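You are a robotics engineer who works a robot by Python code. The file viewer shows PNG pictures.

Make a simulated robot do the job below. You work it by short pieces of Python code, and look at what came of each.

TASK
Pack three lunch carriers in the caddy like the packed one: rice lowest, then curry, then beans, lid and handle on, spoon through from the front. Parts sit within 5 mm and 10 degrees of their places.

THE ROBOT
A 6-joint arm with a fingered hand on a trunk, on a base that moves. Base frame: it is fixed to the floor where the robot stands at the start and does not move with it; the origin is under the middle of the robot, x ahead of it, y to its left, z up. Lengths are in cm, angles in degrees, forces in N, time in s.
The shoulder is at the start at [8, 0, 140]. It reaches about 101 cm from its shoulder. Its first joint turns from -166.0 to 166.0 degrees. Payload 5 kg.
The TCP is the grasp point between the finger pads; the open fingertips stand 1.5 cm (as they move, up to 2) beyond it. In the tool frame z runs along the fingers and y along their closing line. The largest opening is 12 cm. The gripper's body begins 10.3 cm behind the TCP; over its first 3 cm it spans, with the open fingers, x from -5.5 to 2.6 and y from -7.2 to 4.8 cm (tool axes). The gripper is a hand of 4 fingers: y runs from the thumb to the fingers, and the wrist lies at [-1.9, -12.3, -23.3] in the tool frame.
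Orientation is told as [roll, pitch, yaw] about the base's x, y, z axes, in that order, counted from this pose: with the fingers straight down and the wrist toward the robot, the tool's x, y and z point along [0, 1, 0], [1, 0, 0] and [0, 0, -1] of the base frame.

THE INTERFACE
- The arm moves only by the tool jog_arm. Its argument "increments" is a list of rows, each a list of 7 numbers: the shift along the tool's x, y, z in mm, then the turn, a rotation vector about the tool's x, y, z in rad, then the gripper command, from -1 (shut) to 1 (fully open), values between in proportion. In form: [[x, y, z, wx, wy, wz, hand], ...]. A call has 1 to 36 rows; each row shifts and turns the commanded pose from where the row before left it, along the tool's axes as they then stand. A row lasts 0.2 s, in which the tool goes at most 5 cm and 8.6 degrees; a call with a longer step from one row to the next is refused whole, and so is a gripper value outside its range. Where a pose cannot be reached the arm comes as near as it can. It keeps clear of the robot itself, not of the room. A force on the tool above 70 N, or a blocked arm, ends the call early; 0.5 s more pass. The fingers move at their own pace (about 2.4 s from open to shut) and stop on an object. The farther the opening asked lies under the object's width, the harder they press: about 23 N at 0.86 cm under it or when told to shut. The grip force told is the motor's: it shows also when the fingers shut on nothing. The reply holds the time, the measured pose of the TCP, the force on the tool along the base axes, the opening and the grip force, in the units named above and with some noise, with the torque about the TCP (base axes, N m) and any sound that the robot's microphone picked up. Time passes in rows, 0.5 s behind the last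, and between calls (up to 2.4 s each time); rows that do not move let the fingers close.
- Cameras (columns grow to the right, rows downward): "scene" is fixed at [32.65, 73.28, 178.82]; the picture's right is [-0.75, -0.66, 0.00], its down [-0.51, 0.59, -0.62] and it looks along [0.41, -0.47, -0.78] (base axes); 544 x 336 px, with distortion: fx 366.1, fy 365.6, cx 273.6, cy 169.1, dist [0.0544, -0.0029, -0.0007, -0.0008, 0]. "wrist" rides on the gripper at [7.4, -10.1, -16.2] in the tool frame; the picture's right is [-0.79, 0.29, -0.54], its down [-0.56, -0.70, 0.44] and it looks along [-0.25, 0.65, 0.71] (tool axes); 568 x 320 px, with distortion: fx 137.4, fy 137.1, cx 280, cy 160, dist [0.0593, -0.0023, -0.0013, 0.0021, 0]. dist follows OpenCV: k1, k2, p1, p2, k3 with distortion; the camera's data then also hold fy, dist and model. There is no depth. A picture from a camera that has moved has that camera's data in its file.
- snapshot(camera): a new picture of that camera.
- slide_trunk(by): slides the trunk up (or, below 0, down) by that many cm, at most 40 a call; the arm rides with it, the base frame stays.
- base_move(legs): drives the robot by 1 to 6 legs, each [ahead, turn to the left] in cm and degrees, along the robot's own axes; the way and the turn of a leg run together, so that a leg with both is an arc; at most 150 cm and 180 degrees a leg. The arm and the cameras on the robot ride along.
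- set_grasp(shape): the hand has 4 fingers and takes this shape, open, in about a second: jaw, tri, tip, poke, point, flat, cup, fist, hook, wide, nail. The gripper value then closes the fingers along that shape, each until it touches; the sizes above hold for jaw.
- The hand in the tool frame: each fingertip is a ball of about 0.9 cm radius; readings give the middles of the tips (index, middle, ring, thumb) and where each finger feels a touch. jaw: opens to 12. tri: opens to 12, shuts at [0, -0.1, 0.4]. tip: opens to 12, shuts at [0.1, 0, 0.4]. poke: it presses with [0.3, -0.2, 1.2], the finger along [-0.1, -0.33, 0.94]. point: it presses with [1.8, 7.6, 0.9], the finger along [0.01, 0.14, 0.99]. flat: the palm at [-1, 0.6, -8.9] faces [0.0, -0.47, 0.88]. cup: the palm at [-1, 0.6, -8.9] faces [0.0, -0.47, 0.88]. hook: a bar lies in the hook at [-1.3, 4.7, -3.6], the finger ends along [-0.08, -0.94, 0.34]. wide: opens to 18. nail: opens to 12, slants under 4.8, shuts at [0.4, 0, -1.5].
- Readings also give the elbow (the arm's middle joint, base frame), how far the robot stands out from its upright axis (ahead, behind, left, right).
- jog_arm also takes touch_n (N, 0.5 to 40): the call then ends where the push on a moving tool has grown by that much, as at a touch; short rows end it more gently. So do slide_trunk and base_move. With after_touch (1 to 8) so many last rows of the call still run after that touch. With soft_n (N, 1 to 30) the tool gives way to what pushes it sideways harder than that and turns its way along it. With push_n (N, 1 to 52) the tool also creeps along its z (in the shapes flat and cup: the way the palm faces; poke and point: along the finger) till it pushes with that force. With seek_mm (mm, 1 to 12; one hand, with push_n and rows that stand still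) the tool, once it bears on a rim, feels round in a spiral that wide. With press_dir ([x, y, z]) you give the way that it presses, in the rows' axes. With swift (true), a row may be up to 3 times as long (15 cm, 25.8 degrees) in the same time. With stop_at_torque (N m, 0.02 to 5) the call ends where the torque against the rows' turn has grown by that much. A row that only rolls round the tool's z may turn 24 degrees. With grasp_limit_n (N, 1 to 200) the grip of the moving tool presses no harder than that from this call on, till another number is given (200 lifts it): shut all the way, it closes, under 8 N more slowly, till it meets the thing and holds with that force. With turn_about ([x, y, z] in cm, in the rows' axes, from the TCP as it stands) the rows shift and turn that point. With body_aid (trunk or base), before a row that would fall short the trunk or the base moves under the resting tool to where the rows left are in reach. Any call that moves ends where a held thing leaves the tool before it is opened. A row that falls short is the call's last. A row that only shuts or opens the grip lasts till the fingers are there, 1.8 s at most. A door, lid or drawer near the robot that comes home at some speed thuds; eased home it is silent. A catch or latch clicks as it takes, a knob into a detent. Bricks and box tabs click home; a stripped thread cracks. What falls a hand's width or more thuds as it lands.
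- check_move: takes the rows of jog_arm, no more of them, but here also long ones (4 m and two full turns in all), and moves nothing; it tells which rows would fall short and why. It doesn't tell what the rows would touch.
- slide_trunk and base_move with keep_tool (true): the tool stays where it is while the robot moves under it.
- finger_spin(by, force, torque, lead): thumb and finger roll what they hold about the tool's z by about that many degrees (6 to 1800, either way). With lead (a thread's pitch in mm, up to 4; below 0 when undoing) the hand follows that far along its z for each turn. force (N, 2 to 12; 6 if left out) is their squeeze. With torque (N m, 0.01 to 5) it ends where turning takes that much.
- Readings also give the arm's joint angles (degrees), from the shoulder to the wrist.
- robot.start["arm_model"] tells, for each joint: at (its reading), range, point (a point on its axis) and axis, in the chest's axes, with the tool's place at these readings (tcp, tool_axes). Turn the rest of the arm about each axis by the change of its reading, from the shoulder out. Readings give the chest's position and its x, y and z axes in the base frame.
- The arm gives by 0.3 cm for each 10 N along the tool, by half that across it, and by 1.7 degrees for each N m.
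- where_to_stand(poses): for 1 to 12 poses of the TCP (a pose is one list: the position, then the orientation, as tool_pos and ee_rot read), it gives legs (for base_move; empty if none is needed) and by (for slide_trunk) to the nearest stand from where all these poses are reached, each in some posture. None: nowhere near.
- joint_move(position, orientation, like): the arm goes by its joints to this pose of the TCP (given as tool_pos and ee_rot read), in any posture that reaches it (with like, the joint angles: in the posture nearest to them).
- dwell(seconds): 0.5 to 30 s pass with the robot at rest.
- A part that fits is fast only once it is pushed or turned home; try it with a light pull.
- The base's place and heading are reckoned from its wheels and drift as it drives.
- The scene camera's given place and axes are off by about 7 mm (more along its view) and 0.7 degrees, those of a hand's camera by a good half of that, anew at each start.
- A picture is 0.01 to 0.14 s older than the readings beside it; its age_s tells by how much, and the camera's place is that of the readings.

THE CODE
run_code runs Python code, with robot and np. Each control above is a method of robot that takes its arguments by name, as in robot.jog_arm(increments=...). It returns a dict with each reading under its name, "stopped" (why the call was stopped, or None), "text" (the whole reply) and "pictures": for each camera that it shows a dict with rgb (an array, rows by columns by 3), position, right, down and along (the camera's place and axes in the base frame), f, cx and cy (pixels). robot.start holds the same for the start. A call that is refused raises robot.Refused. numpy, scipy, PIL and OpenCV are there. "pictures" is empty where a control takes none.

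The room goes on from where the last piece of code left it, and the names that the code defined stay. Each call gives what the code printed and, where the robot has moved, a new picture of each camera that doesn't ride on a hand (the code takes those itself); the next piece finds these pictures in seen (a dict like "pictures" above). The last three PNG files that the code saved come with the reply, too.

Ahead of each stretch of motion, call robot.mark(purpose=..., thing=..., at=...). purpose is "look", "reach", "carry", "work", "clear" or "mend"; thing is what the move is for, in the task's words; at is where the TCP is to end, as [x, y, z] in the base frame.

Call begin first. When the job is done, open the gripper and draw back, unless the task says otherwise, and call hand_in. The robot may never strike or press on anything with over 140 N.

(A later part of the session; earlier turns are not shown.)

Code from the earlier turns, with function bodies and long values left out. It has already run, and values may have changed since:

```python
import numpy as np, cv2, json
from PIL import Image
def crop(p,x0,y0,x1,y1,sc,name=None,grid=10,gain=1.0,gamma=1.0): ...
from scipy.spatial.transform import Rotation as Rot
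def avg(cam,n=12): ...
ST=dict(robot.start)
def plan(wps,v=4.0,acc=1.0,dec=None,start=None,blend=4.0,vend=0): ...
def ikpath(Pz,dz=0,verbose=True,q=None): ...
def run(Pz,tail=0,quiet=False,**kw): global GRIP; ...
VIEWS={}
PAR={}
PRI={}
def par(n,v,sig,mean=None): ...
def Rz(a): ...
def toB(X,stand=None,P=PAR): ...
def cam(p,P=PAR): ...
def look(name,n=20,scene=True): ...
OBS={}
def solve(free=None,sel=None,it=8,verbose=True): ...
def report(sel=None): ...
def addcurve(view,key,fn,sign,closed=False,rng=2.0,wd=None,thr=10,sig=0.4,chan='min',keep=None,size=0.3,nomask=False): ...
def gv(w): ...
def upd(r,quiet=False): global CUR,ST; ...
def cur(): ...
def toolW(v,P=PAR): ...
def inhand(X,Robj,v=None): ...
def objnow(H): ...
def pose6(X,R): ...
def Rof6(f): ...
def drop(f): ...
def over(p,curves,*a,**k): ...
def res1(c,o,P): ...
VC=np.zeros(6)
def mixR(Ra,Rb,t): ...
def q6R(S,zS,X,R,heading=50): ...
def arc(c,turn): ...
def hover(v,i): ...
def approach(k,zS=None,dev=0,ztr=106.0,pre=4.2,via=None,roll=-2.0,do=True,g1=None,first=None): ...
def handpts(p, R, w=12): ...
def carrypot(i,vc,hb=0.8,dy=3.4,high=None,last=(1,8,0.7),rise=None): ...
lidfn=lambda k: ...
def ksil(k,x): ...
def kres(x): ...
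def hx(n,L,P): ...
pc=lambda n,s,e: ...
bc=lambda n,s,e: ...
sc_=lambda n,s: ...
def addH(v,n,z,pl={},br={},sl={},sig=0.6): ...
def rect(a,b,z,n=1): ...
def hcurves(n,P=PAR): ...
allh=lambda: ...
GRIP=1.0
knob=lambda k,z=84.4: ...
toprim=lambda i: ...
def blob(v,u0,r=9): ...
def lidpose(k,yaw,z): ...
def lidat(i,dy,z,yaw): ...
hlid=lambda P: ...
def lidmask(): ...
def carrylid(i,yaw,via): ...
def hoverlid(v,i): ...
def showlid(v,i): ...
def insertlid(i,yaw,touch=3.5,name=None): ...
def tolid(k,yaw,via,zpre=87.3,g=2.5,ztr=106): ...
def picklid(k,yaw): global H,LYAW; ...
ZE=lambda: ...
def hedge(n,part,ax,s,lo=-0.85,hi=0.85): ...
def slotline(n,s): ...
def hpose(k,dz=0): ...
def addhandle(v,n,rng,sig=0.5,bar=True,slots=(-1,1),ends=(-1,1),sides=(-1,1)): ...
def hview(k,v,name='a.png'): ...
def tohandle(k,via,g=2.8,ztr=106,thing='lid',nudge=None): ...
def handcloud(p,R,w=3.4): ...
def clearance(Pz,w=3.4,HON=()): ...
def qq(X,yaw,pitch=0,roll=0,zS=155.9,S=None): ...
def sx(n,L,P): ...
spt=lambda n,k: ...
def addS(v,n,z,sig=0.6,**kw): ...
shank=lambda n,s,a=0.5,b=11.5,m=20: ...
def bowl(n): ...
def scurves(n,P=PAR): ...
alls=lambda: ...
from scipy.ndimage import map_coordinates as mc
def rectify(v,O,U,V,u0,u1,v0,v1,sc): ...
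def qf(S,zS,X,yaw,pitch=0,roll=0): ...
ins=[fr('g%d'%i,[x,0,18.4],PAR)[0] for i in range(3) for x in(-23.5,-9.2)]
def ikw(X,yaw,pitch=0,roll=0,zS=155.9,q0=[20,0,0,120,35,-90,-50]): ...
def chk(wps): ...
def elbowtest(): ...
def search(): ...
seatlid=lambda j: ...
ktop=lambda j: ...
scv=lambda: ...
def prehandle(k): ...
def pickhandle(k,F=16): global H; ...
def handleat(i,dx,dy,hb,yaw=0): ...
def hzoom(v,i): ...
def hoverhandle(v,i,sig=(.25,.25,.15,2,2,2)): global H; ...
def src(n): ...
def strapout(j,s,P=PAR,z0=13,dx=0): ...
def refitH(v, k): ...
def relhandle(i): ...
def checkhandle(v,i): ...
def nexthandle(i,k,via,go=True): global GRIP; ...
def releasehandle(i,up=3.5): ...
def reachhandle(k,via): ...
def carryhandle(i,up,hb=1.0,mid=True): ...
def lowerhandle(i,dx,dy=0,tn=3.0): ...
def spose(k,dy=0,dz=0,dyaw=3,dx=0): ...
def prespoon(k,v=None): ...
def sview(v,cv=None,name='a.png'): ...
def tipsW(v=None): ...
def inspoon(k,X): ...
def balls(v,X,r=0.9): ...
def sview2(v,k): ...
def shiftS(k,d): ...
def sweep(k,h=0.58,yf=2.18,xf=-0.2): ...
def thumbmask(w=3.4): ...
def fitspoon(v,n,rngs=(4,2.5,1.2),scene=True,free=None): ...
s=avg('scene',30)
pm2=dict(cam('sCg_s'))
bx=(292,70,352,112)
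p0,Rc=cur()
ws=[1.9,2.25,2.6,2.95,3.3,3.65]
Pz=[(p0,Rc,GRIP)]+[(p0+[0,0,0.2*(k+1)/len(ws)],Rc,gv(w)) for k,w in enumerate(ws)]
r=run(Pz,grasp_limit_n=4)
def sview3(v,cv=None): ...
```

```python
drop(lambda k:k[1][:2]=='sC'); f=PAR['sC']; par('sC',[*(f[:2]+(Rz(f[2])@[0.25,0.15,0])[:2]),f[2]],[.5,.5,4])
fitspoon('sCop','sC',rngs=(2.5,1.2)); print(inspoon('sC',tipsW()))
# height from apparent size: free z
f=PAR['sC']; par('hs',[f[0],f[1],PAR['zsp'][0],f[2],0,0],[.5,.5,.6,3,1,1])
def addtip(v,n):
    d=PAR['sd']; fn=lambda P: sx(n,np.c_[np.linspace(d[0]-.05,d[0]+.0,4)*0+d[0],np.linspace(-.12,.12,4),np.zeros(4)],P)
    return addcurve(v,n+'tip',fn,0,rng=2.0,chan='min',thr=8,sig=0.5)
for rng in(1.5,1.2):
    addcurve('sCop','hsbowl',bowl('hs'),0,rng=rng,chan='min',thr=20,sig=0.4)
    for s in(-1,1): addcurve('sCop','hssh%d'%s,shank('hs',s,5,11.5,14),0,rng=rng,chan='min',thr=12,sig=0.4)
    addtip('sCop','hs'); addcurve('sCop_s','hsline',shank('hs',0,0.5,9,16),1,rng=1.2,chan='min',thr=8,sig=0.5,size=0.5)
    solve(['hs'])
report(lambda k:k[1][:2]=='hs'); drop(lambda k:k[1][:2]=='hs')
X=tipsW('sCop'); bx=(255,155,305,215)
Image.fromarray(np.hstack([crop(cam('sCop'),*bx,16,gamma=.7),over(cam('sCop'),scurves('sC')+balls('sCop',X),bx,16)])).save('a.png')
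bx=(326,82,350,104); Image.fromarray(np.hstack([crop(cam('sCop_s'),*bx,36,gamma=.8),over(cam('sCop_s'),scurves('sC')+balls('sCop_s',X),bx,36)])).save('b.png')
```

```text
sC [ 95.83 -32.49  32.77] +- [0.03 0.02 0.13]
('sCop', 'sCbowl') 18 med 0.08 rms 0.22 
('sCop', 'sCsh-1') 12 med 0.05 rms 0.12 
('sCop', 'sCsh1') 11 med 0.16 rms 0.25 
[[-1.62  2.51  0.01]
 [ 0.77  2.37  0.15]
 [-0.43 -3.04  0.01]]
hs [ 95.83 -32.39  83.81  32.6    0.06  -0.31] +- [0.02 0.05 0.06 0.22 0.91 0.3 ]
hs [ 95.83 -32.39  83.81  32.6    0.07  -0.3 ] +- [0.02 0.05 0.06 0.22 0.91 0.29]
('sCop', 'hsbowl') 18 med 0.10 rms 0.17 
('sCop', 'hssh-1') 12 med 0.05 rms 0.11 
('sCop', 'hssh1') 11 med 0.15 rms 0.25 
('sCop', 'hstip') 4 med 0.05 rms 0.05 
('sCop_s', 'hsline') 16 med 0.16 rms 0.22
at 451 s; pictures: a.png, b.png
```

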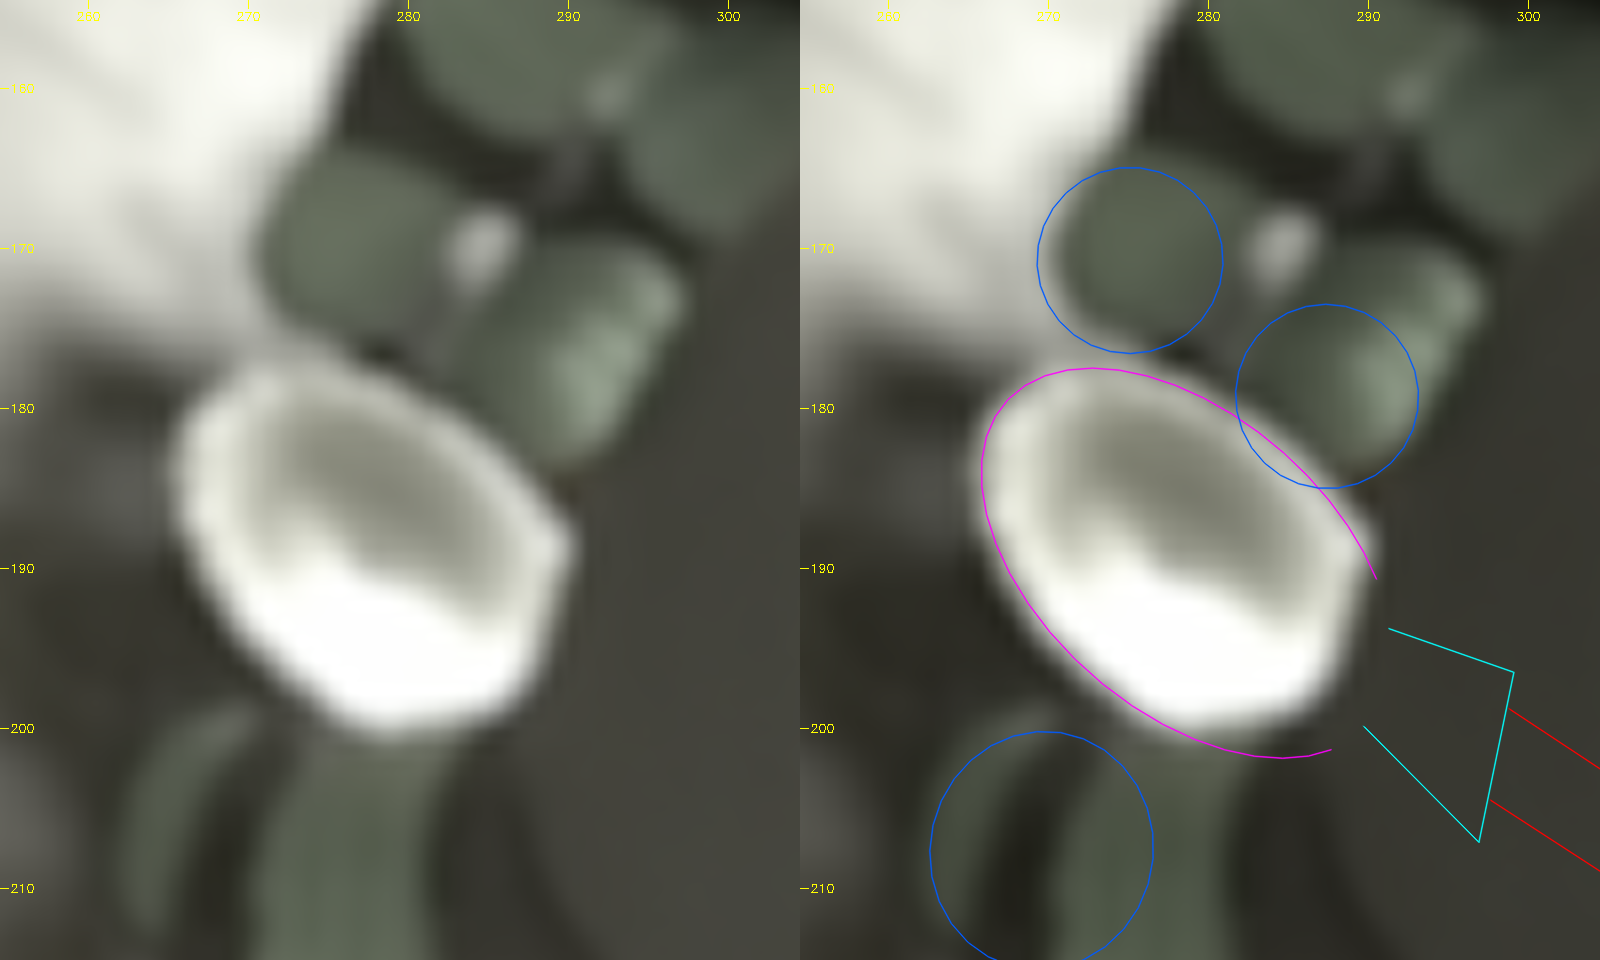

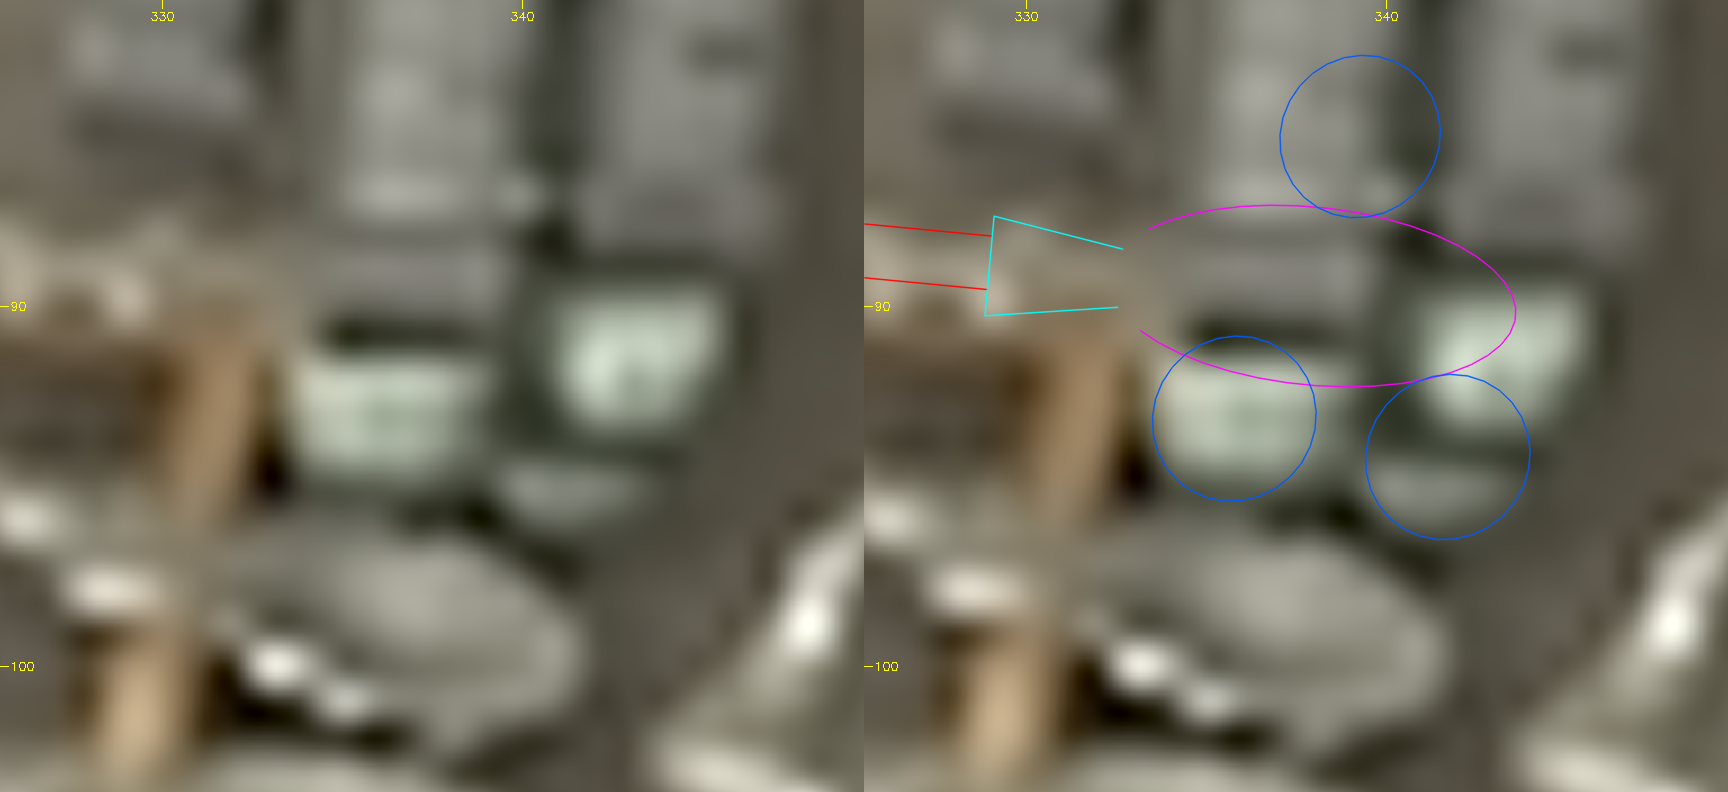

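```python
p0,Rc=cur(); p1=p0+shiftS('sC',[0.18,0,0.2])
r=run([(p0,Rc,GRIP),(p1,Rc,GRIP),(p1,Rc,GRIP)]+[(p1,Rc,gv(1.6))]*4,grasp_limit_n=4)
def touches():
    F=np.array(ST['fingertips']); T=ST.get('touch') or [None]*4
    for j in(0,1,3):
        if T[j] is None: print(j,F[j],'no touch'); continue
        d=np.array(T[j])-F[j]; print(j,F[j],T[j],'r %.2f'%np.linalg.norm(d),'contact over centre by %.2f'%(-d[2]),'dx %.2f'%d[0])
touches(); print(inspoon('sC',tipsW()))
look('sCg2'); PAR['v_sCg2'][:]=VC; sview3('sCg2',scurves('sC'))
```

```text
t 452.9 pos [ 93.91 -36.26  84.62] rot [ -0.22  -1.85 122.59] F [-0.1, -0.1, 0.5] M [-0.01, 0.01, -0.05] w 2.28 2.7 q [31.1, 50.6, 0.0, 23.0, 35.3, -90.9, -118.4] chest [31.91, -61.95, 143.61]  
    {'mean force': [0.02, -0.27, 0.28], 'touch': [[0.84, 1.43, 0.88], [-0.93, 1.47, 0.78], None, [-0.21, -1.46, 0.63]]}
0 [1.22 2.12 0.52] [0.84, 1.43, 0.88] r 0.87 contact over centre by -0.36 dx -0.38
1 [-1.09  2.16  0.58] [-0.93, 1.47, 0.78] r 0.74 contact over centre by -0.20 dx 0.16
3 [ 0.03 -2.31  0.39] [-0.21, -1.46, 0.63] r 0.92 contact over centre by -0.24 dx -0.24
[[-1.39  2.01  0.36]
 [ 0.92  2.06  0.31]
 [-0.18 -2.42  0.35]]
at 453 s; pictures: scene, a.png, b.png
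```

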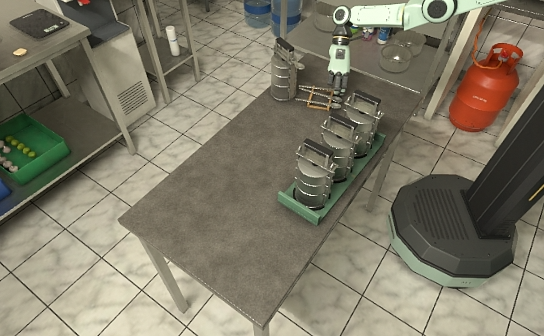

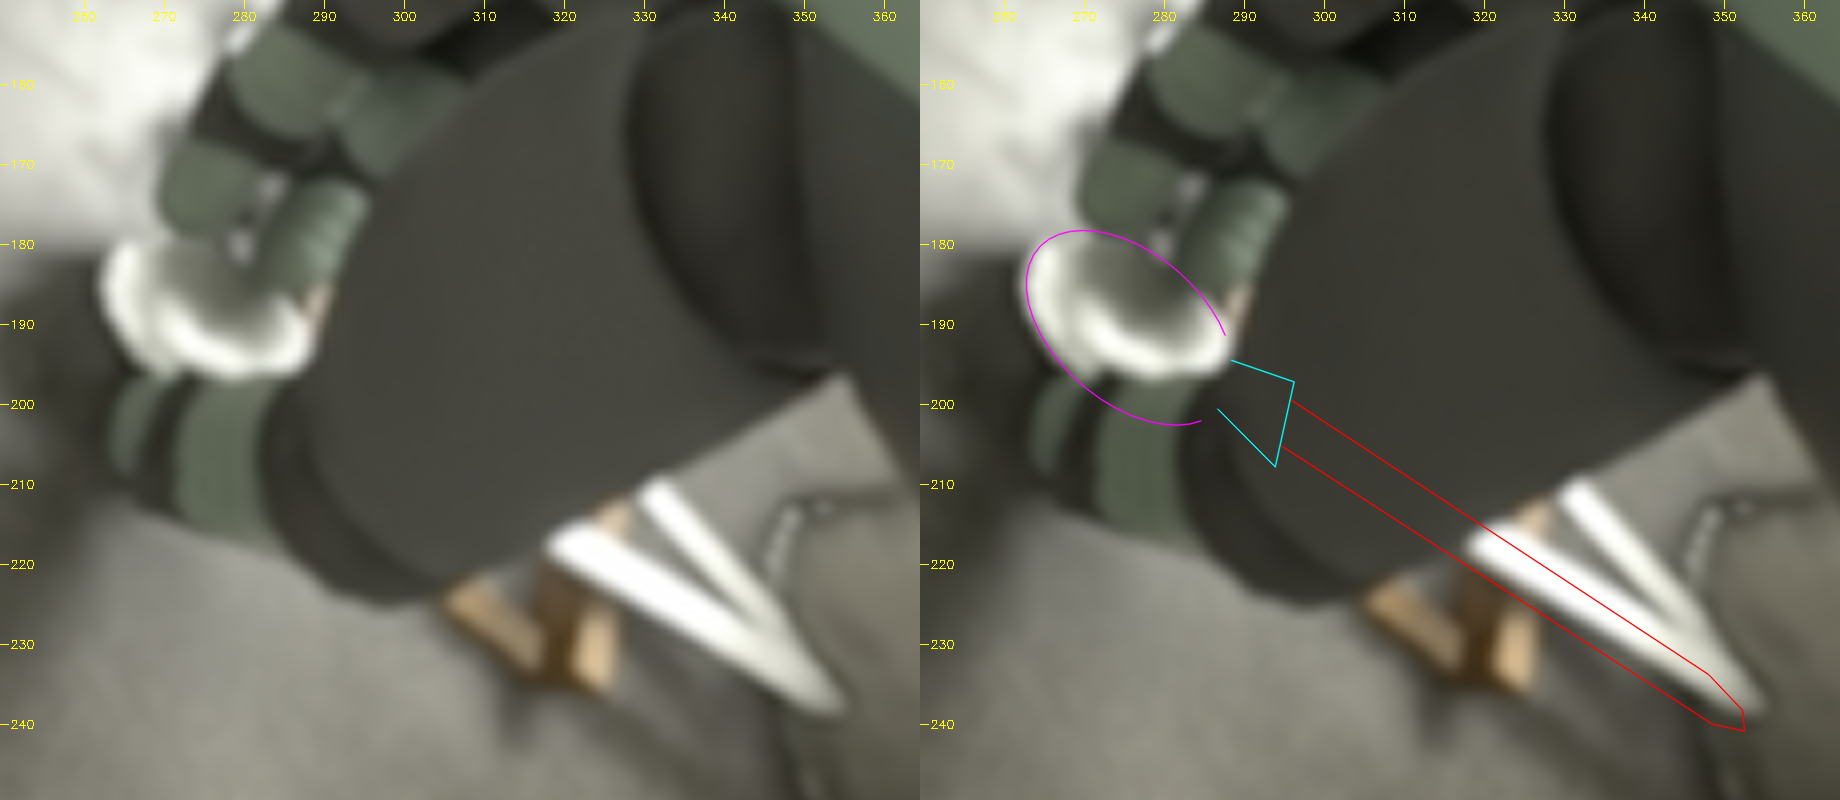

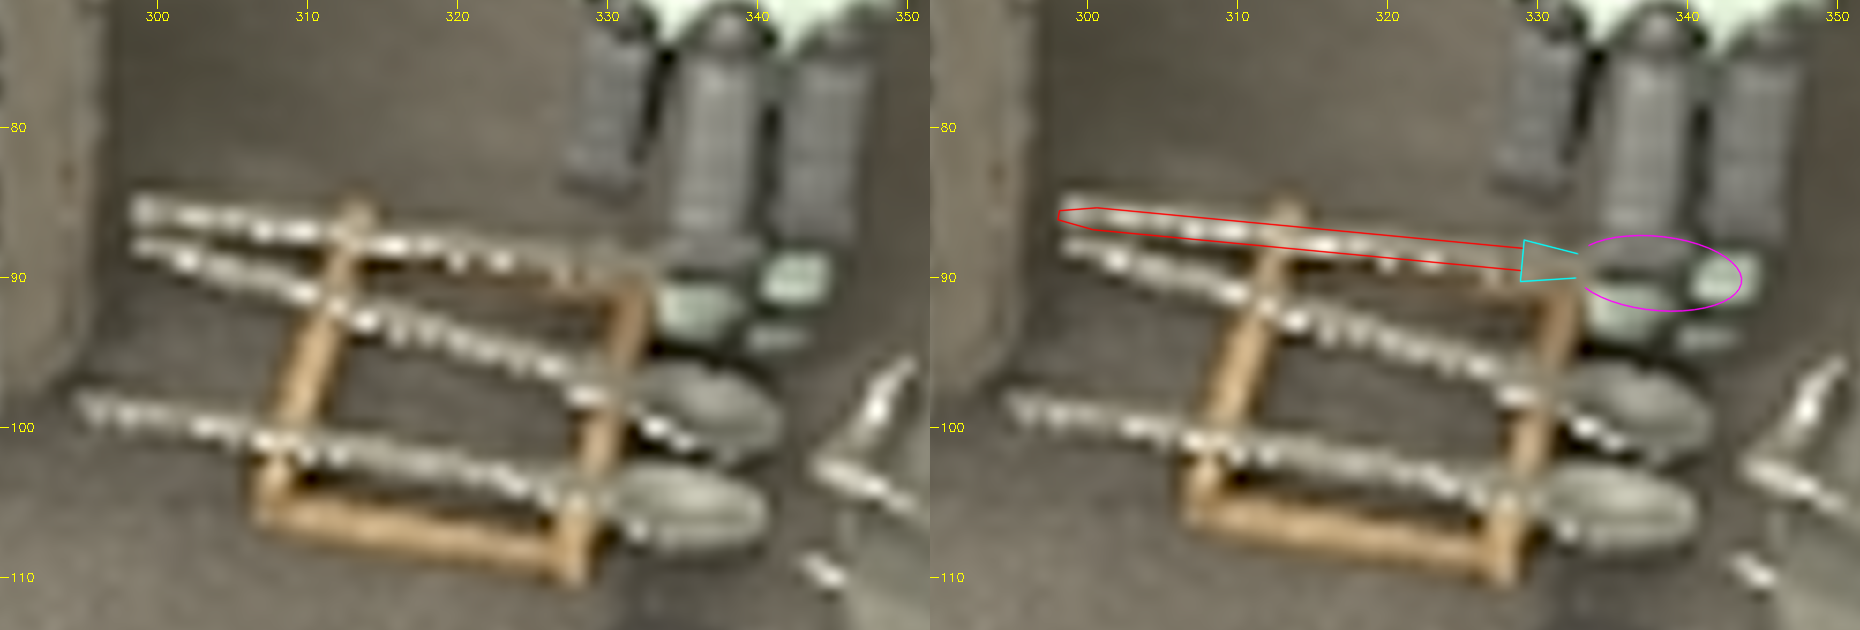

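```python
p0,Rc=cur(); p1=p0+[0,0,-0.24]
r=run([(p0,Rc,GRIP),(p0,Rc,gv(3.3)),(p1,Rc,gv(3.3)),(p1,Rc,gv(3.3))]+[(p1,Rc,gv(1.6))]*4,grasp_limit_n=5)
touches(); print(inspoon('sC',tipsW()))
look('sCg3'); PAR['v_sCg3'][:]=VC; sview3('sCg3',scurves('sC'))
```

```text
t 456.0 pos [ 93.85 -36.26  84.35] rot [ -0.28  -1.85 122.56] F [-0.2, 0.2, 0.3] M [0.01, -0.01, -0.02] w 2.51 5.2 q [31.2, 51.3, 0.0, 21.0, 35.2, -89.9, -119.1] chest [31.92, -61.94, 143.61]  
    {'mean force': [-0.03, -0.08, -0.09], 'touch': [[0.93, 1.33, 0.38], [-0.98, 1.41, 0.32], None, [-0.12, -1.49, 0.26]]}
0 [1.14 2.04 0.5 ] [0.93, 1.33, 0.38] r 0.75 contact over centre by 0.12 dx -0.21
1 [-1.09  2.16  0.58] [-0.98, 1.41, 0.32] r 0.80 contact over centre by 0.26 dx 0.11
3 [ 0.02 -2.31  0.32] [-0.12, -1.49, 0.26] r 0.83 contact over centre by 0.06 dx -0.14
[[-1.36  1.96  0.11]
 [ 0.87  2.1   0.04]
 [-0.22 -2.38  0.15]]
at 456 s; pictures: scene, a.png, b.png
```

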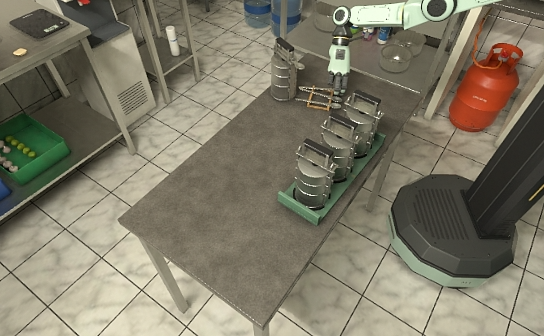

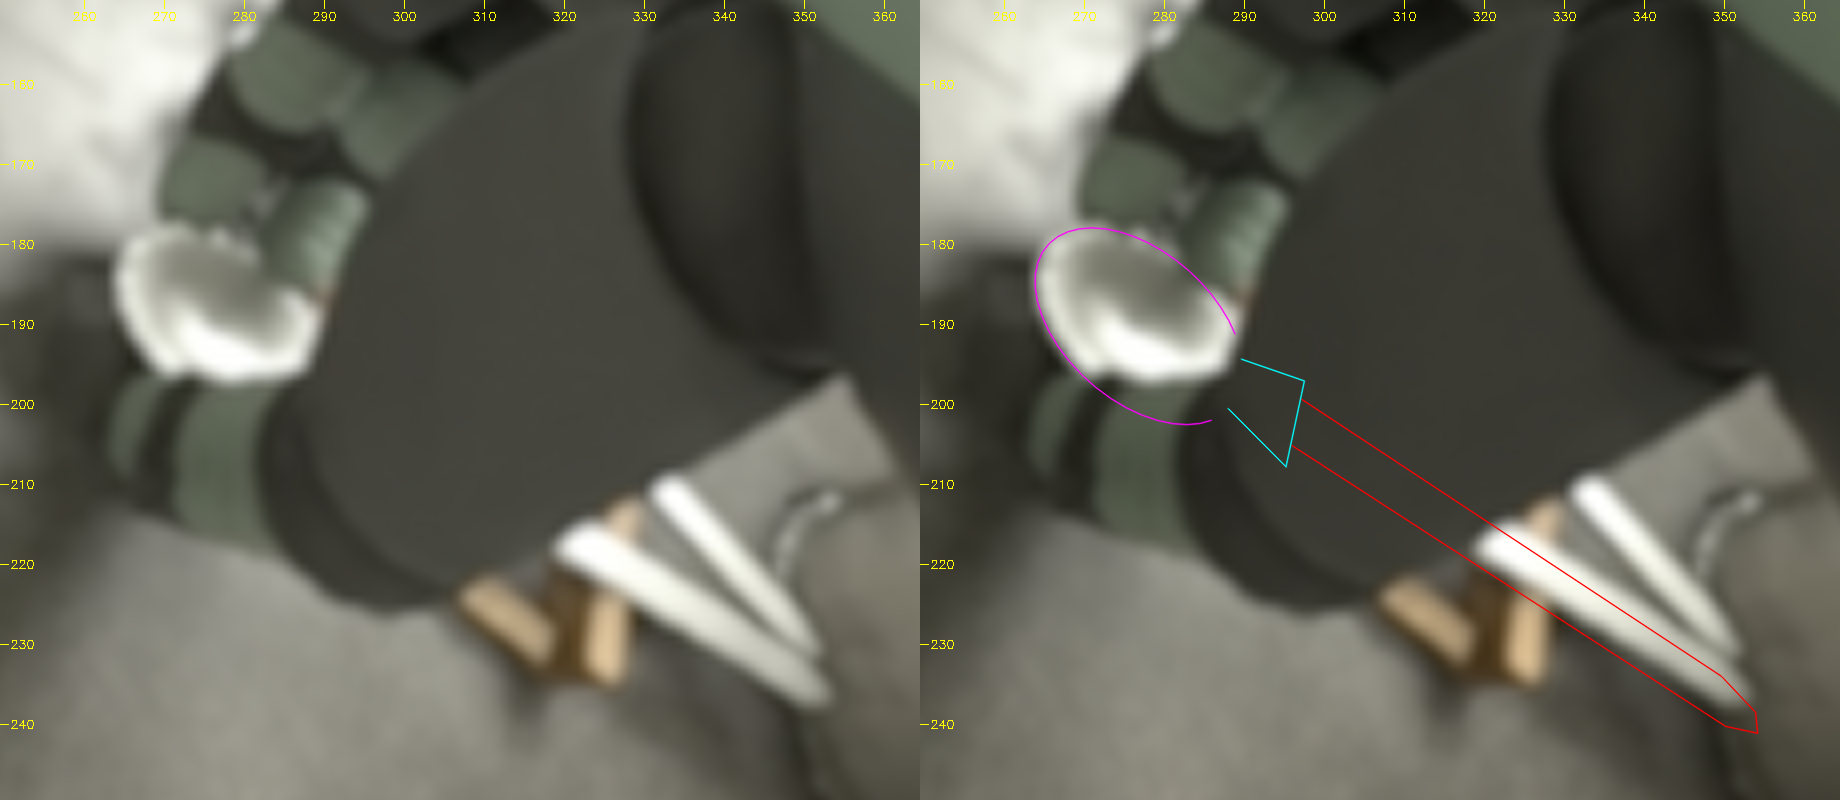

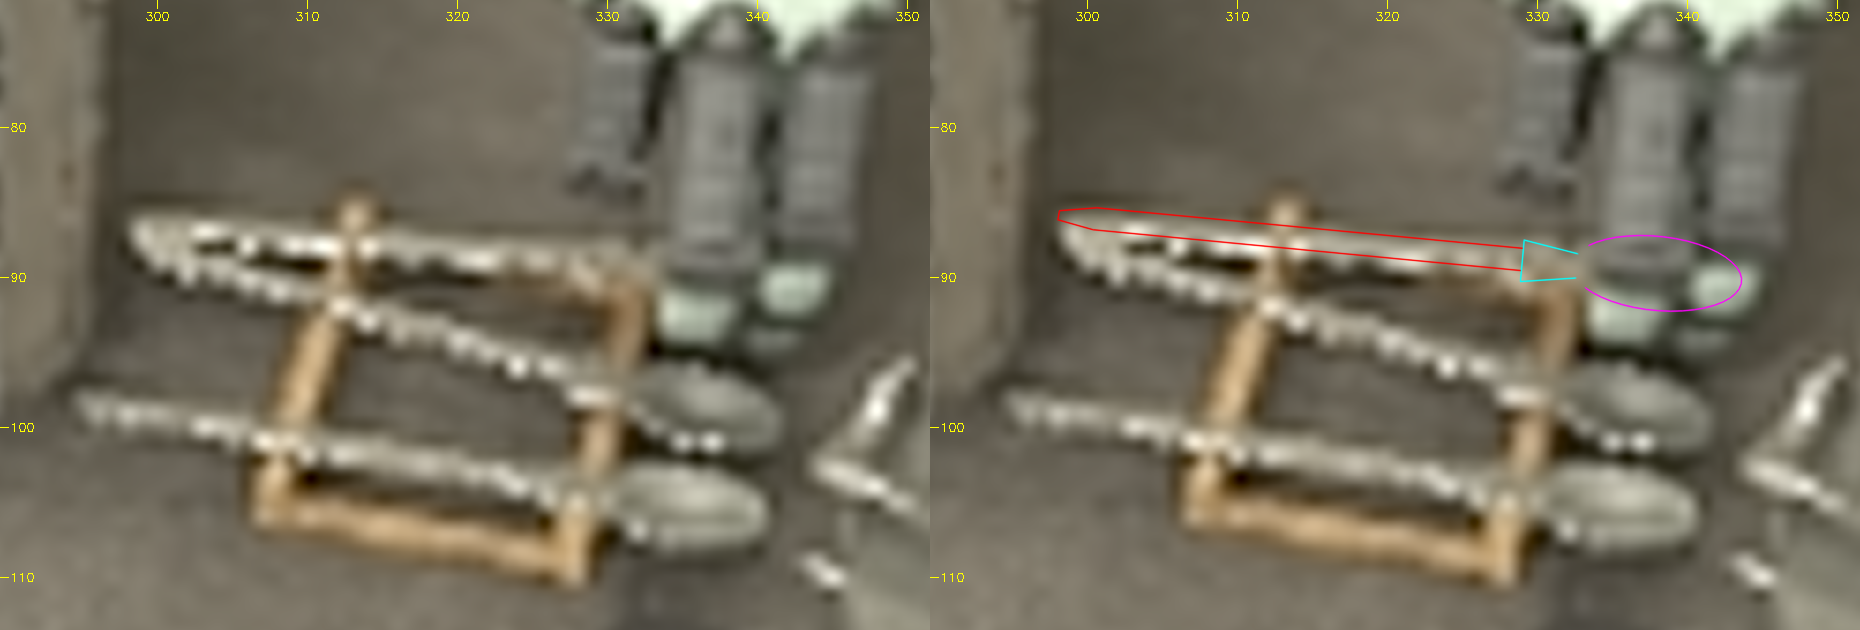

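```python
p0,Rc=cur(); robot.mark(purpose='carry',thing='spoon',at=toB(ins[1]).round(1).tolist())
Pz=plan([(p0+[0,0,2.0],Rc,None,1.0),(p0+shiftS('sC',[-2.5,0,3.5]),Rc,None)],v=1.2,acc=0.3,dec=0.5); ikpath(Pz)
r=run(Pz,tail=1); touches()
look('sCup'); PAR['v_sCup'][:]=VC
Hs0=inhand([*PAR['sC'][:2],PAR['zsp'][0]],Rz(PAR['sC'][2]),'sCg3'); par('hs',pose6(*objnow(Hs0)),[.4,.4,.4,4,4,4]); sview3('sCup',scurves('hs'))
```

```text
rows 8 ikerr 0.00 qmin [  31.   40.    0.   24.   35. -104. -118.] qmax [  32.   50.    0.   50.   36.  -91. -110.] dq 6.0 elbow zmin [ 67. -53. 115.]
t 457.9 pos [ 91.81 -37.7   87.85] rot [ -0.23  -1.85 122.59] F [-0.3, -1.2, 0.1] M [-0.01, 0.01, 0.01] w 2.51 5.1 q [32.1, 39.8, 0.0, 49.7, 36.3, -104.4, -109.8] chest [31.91, -61.94, 143.62]  
    {'touch': [[0.95, 1.31, 0.31], [-1.0, 1.41, 0.44], None, [-0.07, -1.46, 0.24]]}
0 [1.14 2.04 0.5 ] [0.95, 1.31, 0.31] r 0.78 contact over centre by 0.19 dx -0.19
1 [-1.09  2.16  0.58] [-1.0, 1.41, 0.44] r 0.77 contact over centre by 0.14 dx 0.09
3 [ 0.02 -2.31  0.32] [-0.07, -1.46, 0.24] r 0.86 contact over centre by 0.08 dx -0.09
at 458 s; pictures: scene, a.png, b.png
```

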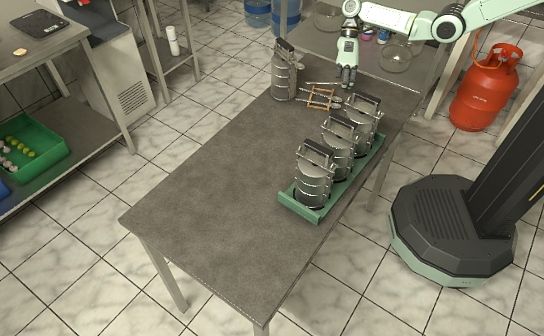

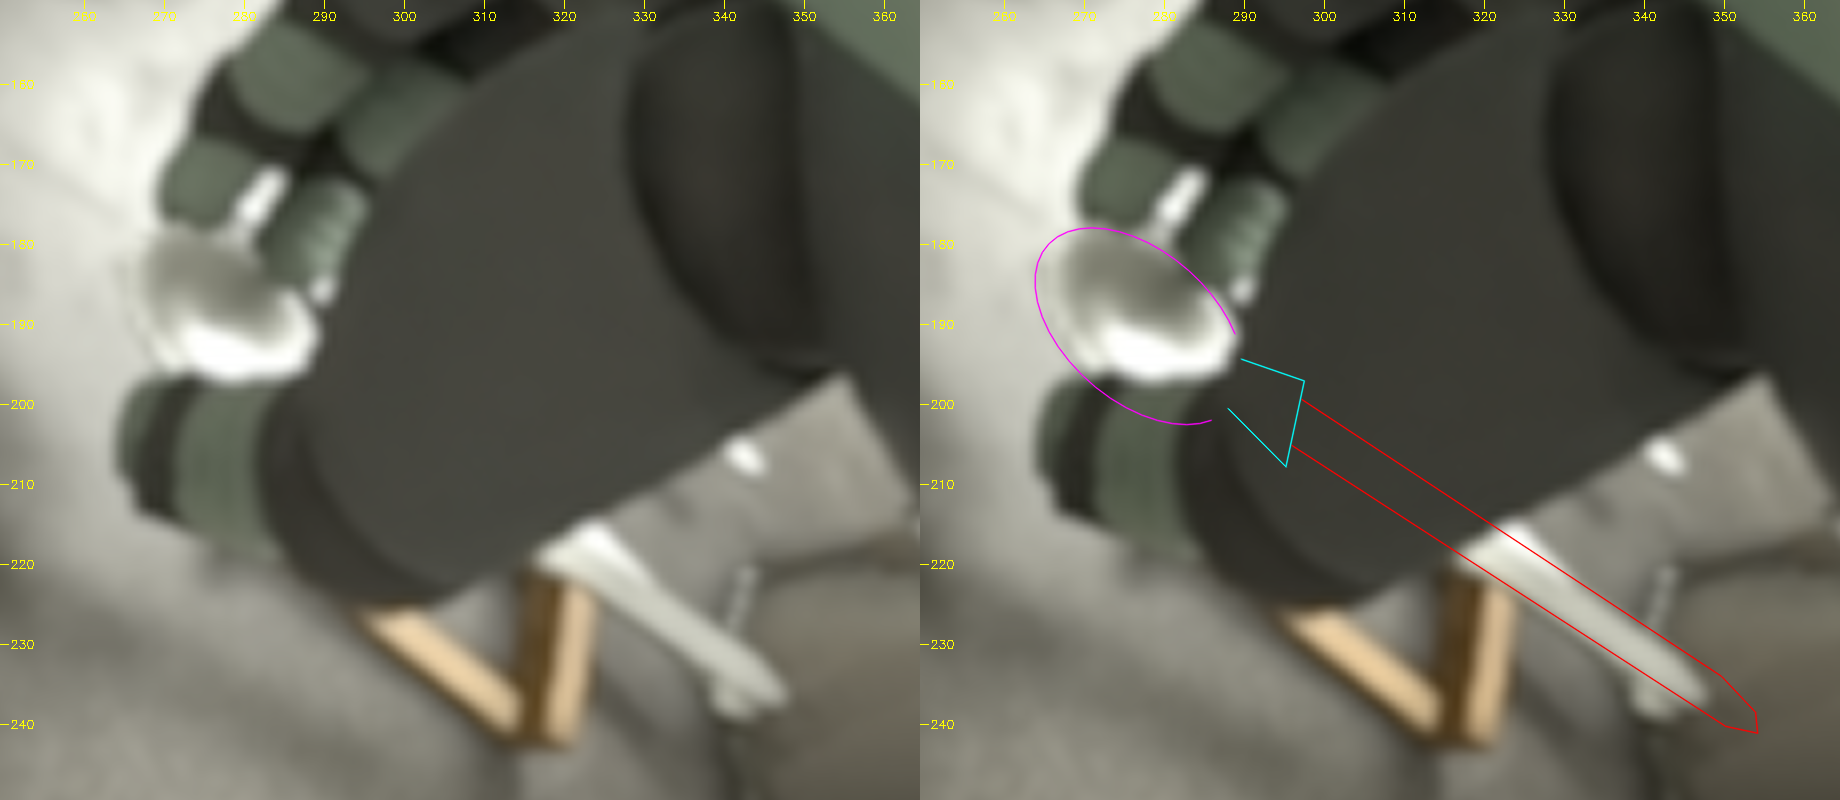

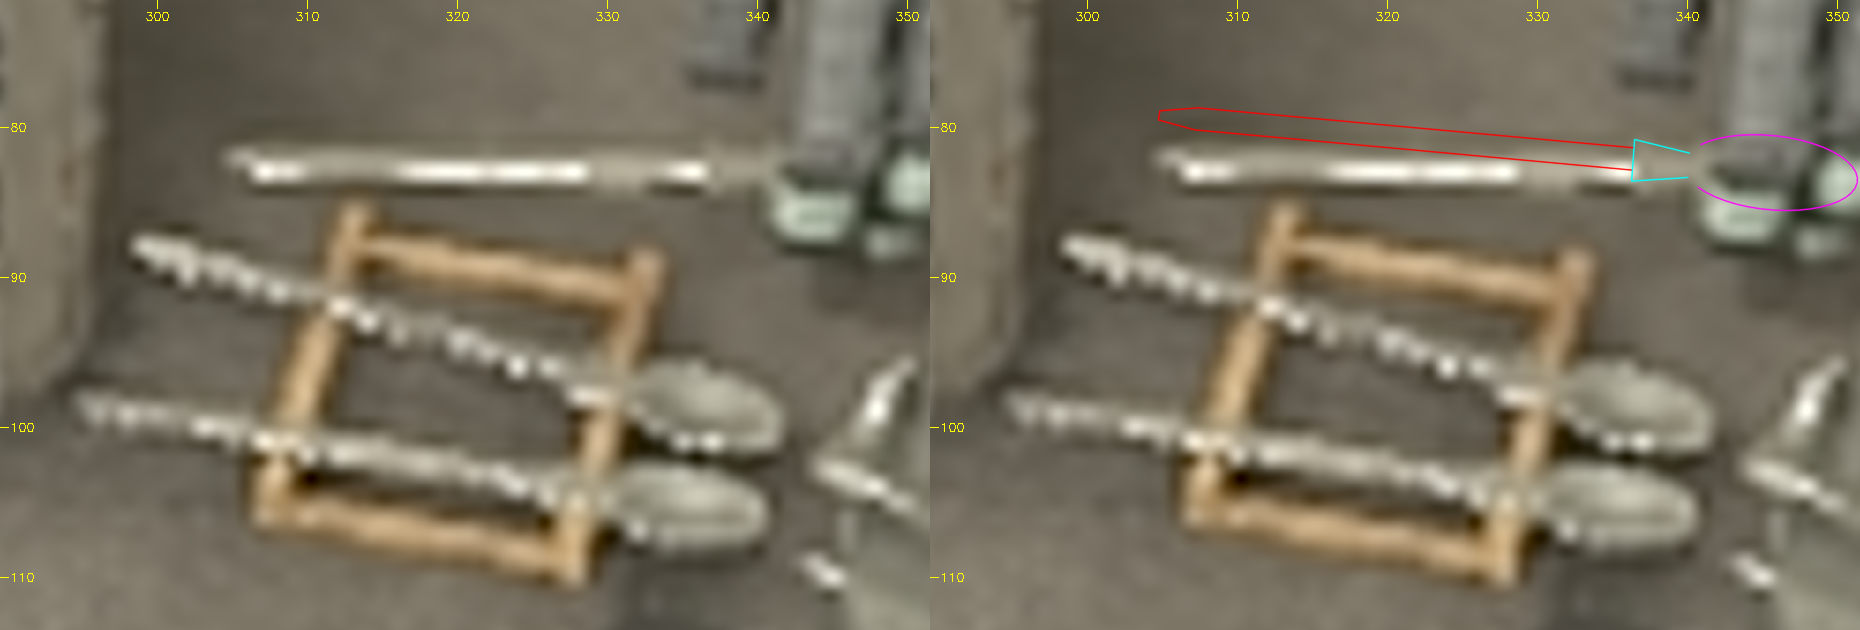

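```python
def addshank(v,n,rng,a=6.5,b=11.5,scene=True,tip=True,sa=0.5,sb=11):
    for s in(-1,1): addcurve(v,n+'sh%d'%s,shank(n,s,a,b,12),0,rng=rng,chan='min',thr=10,sig=0.4)
    if tip:
        d=PAR['sd']; addcurve(v,n+'tip',lambda P: sx(n,np.c_[np.full(4,d[0]),np.linspace(-.12,.12,4),np.zeros(4)],P),0,rng=rng,chan='min',thr=8,sig=0.5)
    if scene: addcurve(v+'_s',n+'line',shank(n,0,sa,sb,20),1,rng=rng,chan='min',thr=6,sig=0.6,size=0.6)
def heldfit(v,Hs,sig=(.12,.12,.08,3,4,4),rngs=(2.5,1.2),verbose=True,**k):
    # prior: bowl centre stays in the fingers -> parametrised about the bowl centre through a point observation
    VIEWS[v]['mask']=thumbmask(); drop(lambda q:q[1][:2]=='hs')
    t,R=toolW(v); par('hs',pose6(t+R@Hs[0],R@Hs[1]),[.25,.25,.25,*sig[3:]]); B0=sx('hs',[PAR['sd'][8],0,0],PAR)[0]
    for rng in rngs:
        addshank(v,'hs',rng,**k)
        from scipy.optimize import least_squares
        x0=PAR['hs'].copy(); keys=[q for q in OBS if q[1][:2]=='hs']; cams={q[0]:cam(q[0]) for q in keys}
        def res(x):
            PAR['hs'][:]=x; return np.r_[np.concatenate([res1(cams[q[0]],OBS[q],PAR) for q in keys]),(sx('hs',[PAR['sd'][8],0,0],PAR)[0]-B0)/sig[:3],(x[3:]-PRI['hs'][0][3:])/sig[3:]]
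        PAR['hs'][:]=least_squares(res,x0,loss='soft_l1').x
    if verbose: report(lambda q:q[1][:2]=='hs')
    Hn=inhand(PAR['hs'][:3],Rof6(PAR['hs']),v); drop(lambda q:q[1][:2]=='hs')
    print('hs',PAR['hs'],'tip in tool',Hn[0]+Hn[1]@[PAR['sd'][0],0,0],'bowl',Hn[0]+Hn[1]@[PAR['sd'][8],0,0]); return Hn
def droop(Hs,deg,yaw=0):
    b=Hs[0]+Hs[1]@[PAR['sd'][8],0,0]; R=Hs[1]@Rz(yaw)@Rot.from_euler('y',deg,degrees=True).as_matrix(); return (b-R@[PAR['sd'][8],0,0],R)
print(Hs0[0]+Hs0[1]@[PAR['sd'][8],0,0])
Hs1=heldfit('sCup',droop(Hs0,3.5,1))
upd(robot.dwell(seconds=2)); touches(); look('sCup2'); PAR['v_sCup2'][:]=VC
Hs2=heldfit('sCup2',Hs1); sview3('sCup2',scurves('hs'))
```

```text
[-0.21  0.07  0.42]
('sCup', 'hssh-1') 12 med 0.10 rms 0.22 
('sCup', 'hssh1') 9 med 0.18 rms 0.40 
('sCup_s', 'hsline') 20 med 0.18 rms 0.19 
('sCup', 'hstip') 4 med 0.16 rms 0.15 
hs [ 93.72 -33.74  87.19  34.51  -2.8    4.13] tip in tool [-16.46   0.56   1.67] bowl [-0.26  0.19  0.43]
t 459.9 pos [ 91.82 -37.69  87.82] rot [ -0.15  -1.88 122.61] F [0.0, 0.4, -0.1] M [-0.01, -0.03, 0.0] w 2.43 5.3 q [32.1, 39.9, 0.0, 49.5, 36.2, -104.4, -109.8] chest [31.92, -61.94, 143.61]  
    {'mean force': [0.21, -0.09, -0.17], 'touch': [[0.93, 1.27, 0.31], [-1.01, 1.42, 0.51], None, [-0.13, -1.59, 0.37]]}
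0 [1.17 2.01 0.42] [0.93, 1.27, 0.31] r 0.79 contact over centre by 0.11 dx -0.24
1 [-1.08  2.14  0.52] [-1.01, 1.42, 0.51] r 0.72 contact over centre by 0.01 dx 0.07
3 [ 0.04 -2.29  0.41] [-0.13, -1.59, 0.37] r 0.72 contact over centre by 0.04 dx -0.17
('sCup2', 'hssh-1') 12 med 0.16 rms 0.22 
('sCup2', 'hssh1') 9 med 0.08 rms 0.44 
('sCup2', 'hstip') 4 med 0.07 rms 0.07 
('sCup2_s', 'hsline') 20 med 0.05 rms 0.07 
hs [ 93.71 -33.71  87.15  34.57  -0.73   4.63] tip in tool [-16.45   0.58   1.76] bowl [-0.26  0.2   0.4 ]
at 460 s; pictures: scene, a.png, b.png
```

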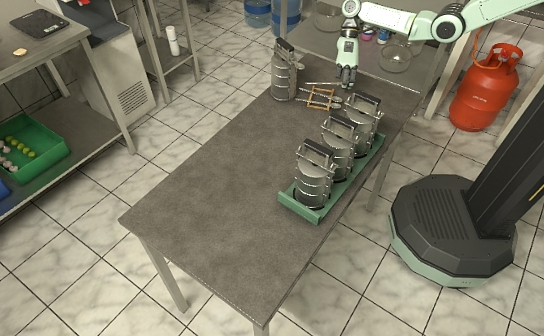

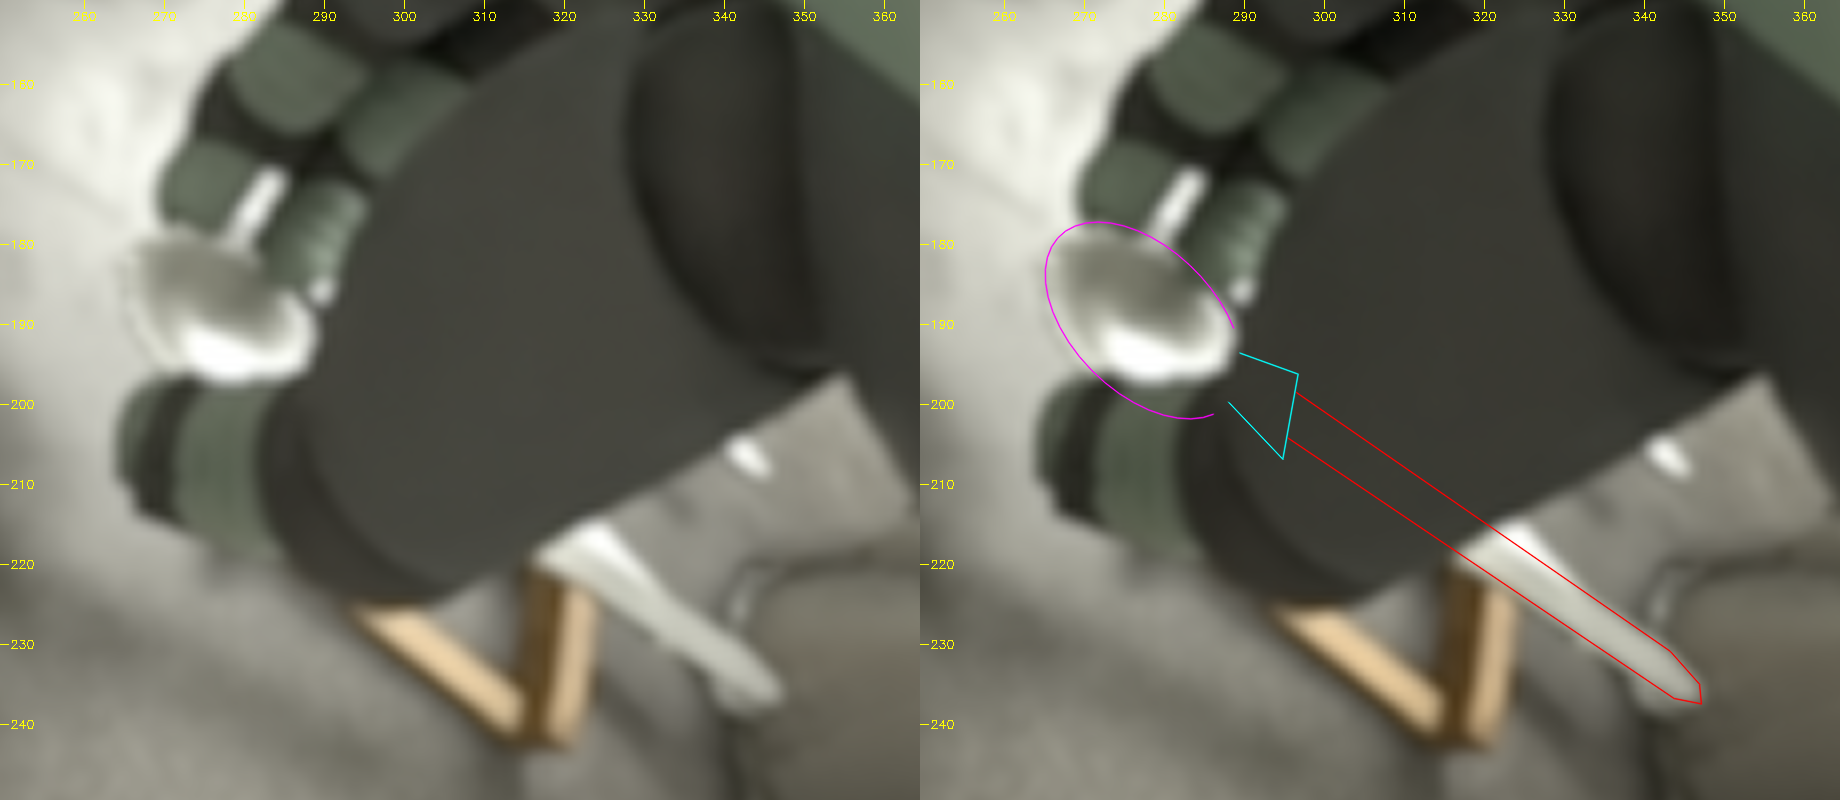

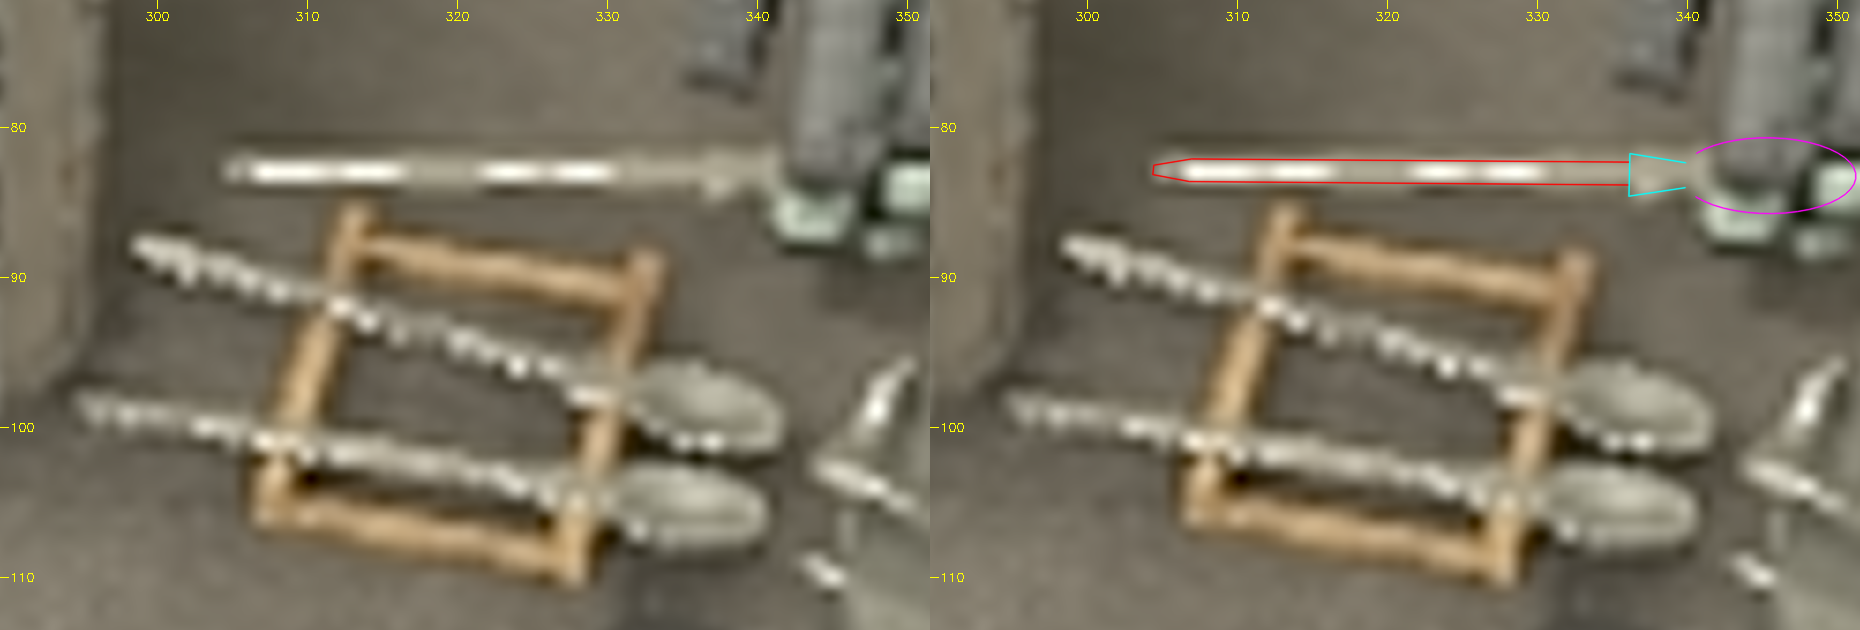

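```python
def patchshift(a,b,bx):
    A=VIEWS[a]['rgb'].mean(2).astype(np.float32); B=VIEWS[b]['rgb'].mean(2).astype(np.float32); x0,y0,x1,y1=bx
    from scipy.optimize import least_squares
    yy,xx=np.mgrid[y0:y1,x0:x1]
    f=lambda s:(s[2]*mc(B,[yy+s[1],xx+s[0]],order=3)+s[3]-A[y0:y1,x0:x1]).ravel()
    return least_squares(f,[0.01,0.01,1,0],diff_step=None,loss='soft_l1',f_scale=4).x[:2].round(2)
upd(robot.dwell(seconds=3)); touches(); look('sCup3'); PAR['v_sCup3'][:]=VC
for a,b in(('sCg3','sCup'),('sCup','sCup2'),('sCup2','sCup3')):
    print(a,b,'tip',patchshift(a,b,(343,231,352,241)),'bowl',patchshift(a,b,(269,183,286,194)),'thumb',patchshift(a,b,(263,200,284,212)),'hand',patchshift(a,b,(288,222,298,230)))
Hs3=heldfit('sCup3',Hs2); sview3('sCup3',scurves('hs'))
```

```text
t 462.9 pos [ 91.82 -37.69  87.81] rot [ -0.17  -1.88 122.62] F [0.9, 0.0, 0.3] M [0.0, 0.0, -0.05] w 2.43 5.2 q [32.1, 39.9, 0.0, 49.5, 36.2, -104.4, -109.8] chest [31.92, -61.94, 143.61]  
    {'mean force': [0.19, 0.02, -0.25], 'touch': [[0.77, 1.26, -0.25], [-1.04, 1.35, 0.29], None, [-0.15, -1.62, 0.23]]}
0 [1.13 1.8  0.41] [0.77, 1.26, -0.25] r 0.93 contact over centre by 0.66 dx -0.36
1 [-1.17  2.08  0.36] [-1.04, 1.35, 0.29] r 0.74 contact over centre by 0.07 dx 0.13
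3 [ 0.04 -2.04  0.36] [-0.15, -1.62, 0.23] r 0.48 contact over centre by 0.13 dx -0.19
sCg3 sCup tip [-1.11  3.11] bowl [-0.2  -0.05] thumb [ 0.95 -1.16] hand [-0.96 -0.38]
sCup sCup2 tip [-0.27 -0.11] bowl [0.03 0.3 ] thumb [-0.01  0.05] hand [-0.32 -0.14]
sCup2 sCup3 tip [-0.05 -0.04] bowl [0.2  0.18] thumb [ 0.17 -0.83] hand [-0.2  -0.04]
('sCup3', 'hssh-1') 7 med 0.43 rms 0.58 
('sCup3', 'hssh1') 8 med 0.43 rms 0.59 
('sCup3_s', 'hsline') 9 med 0.18 rms 0.56 
('sCup3', 'hstip') 3 med 0.21 rms 0.18 
hs [ 93.68 -32.67  86.92  32.37  -3.78   8.68] tip in tool [-16.89   0.94   2.9 ] bowl [-0.83  1.23  0.4 ]
at 463 s; pictures: scene, a.png, b.png
```

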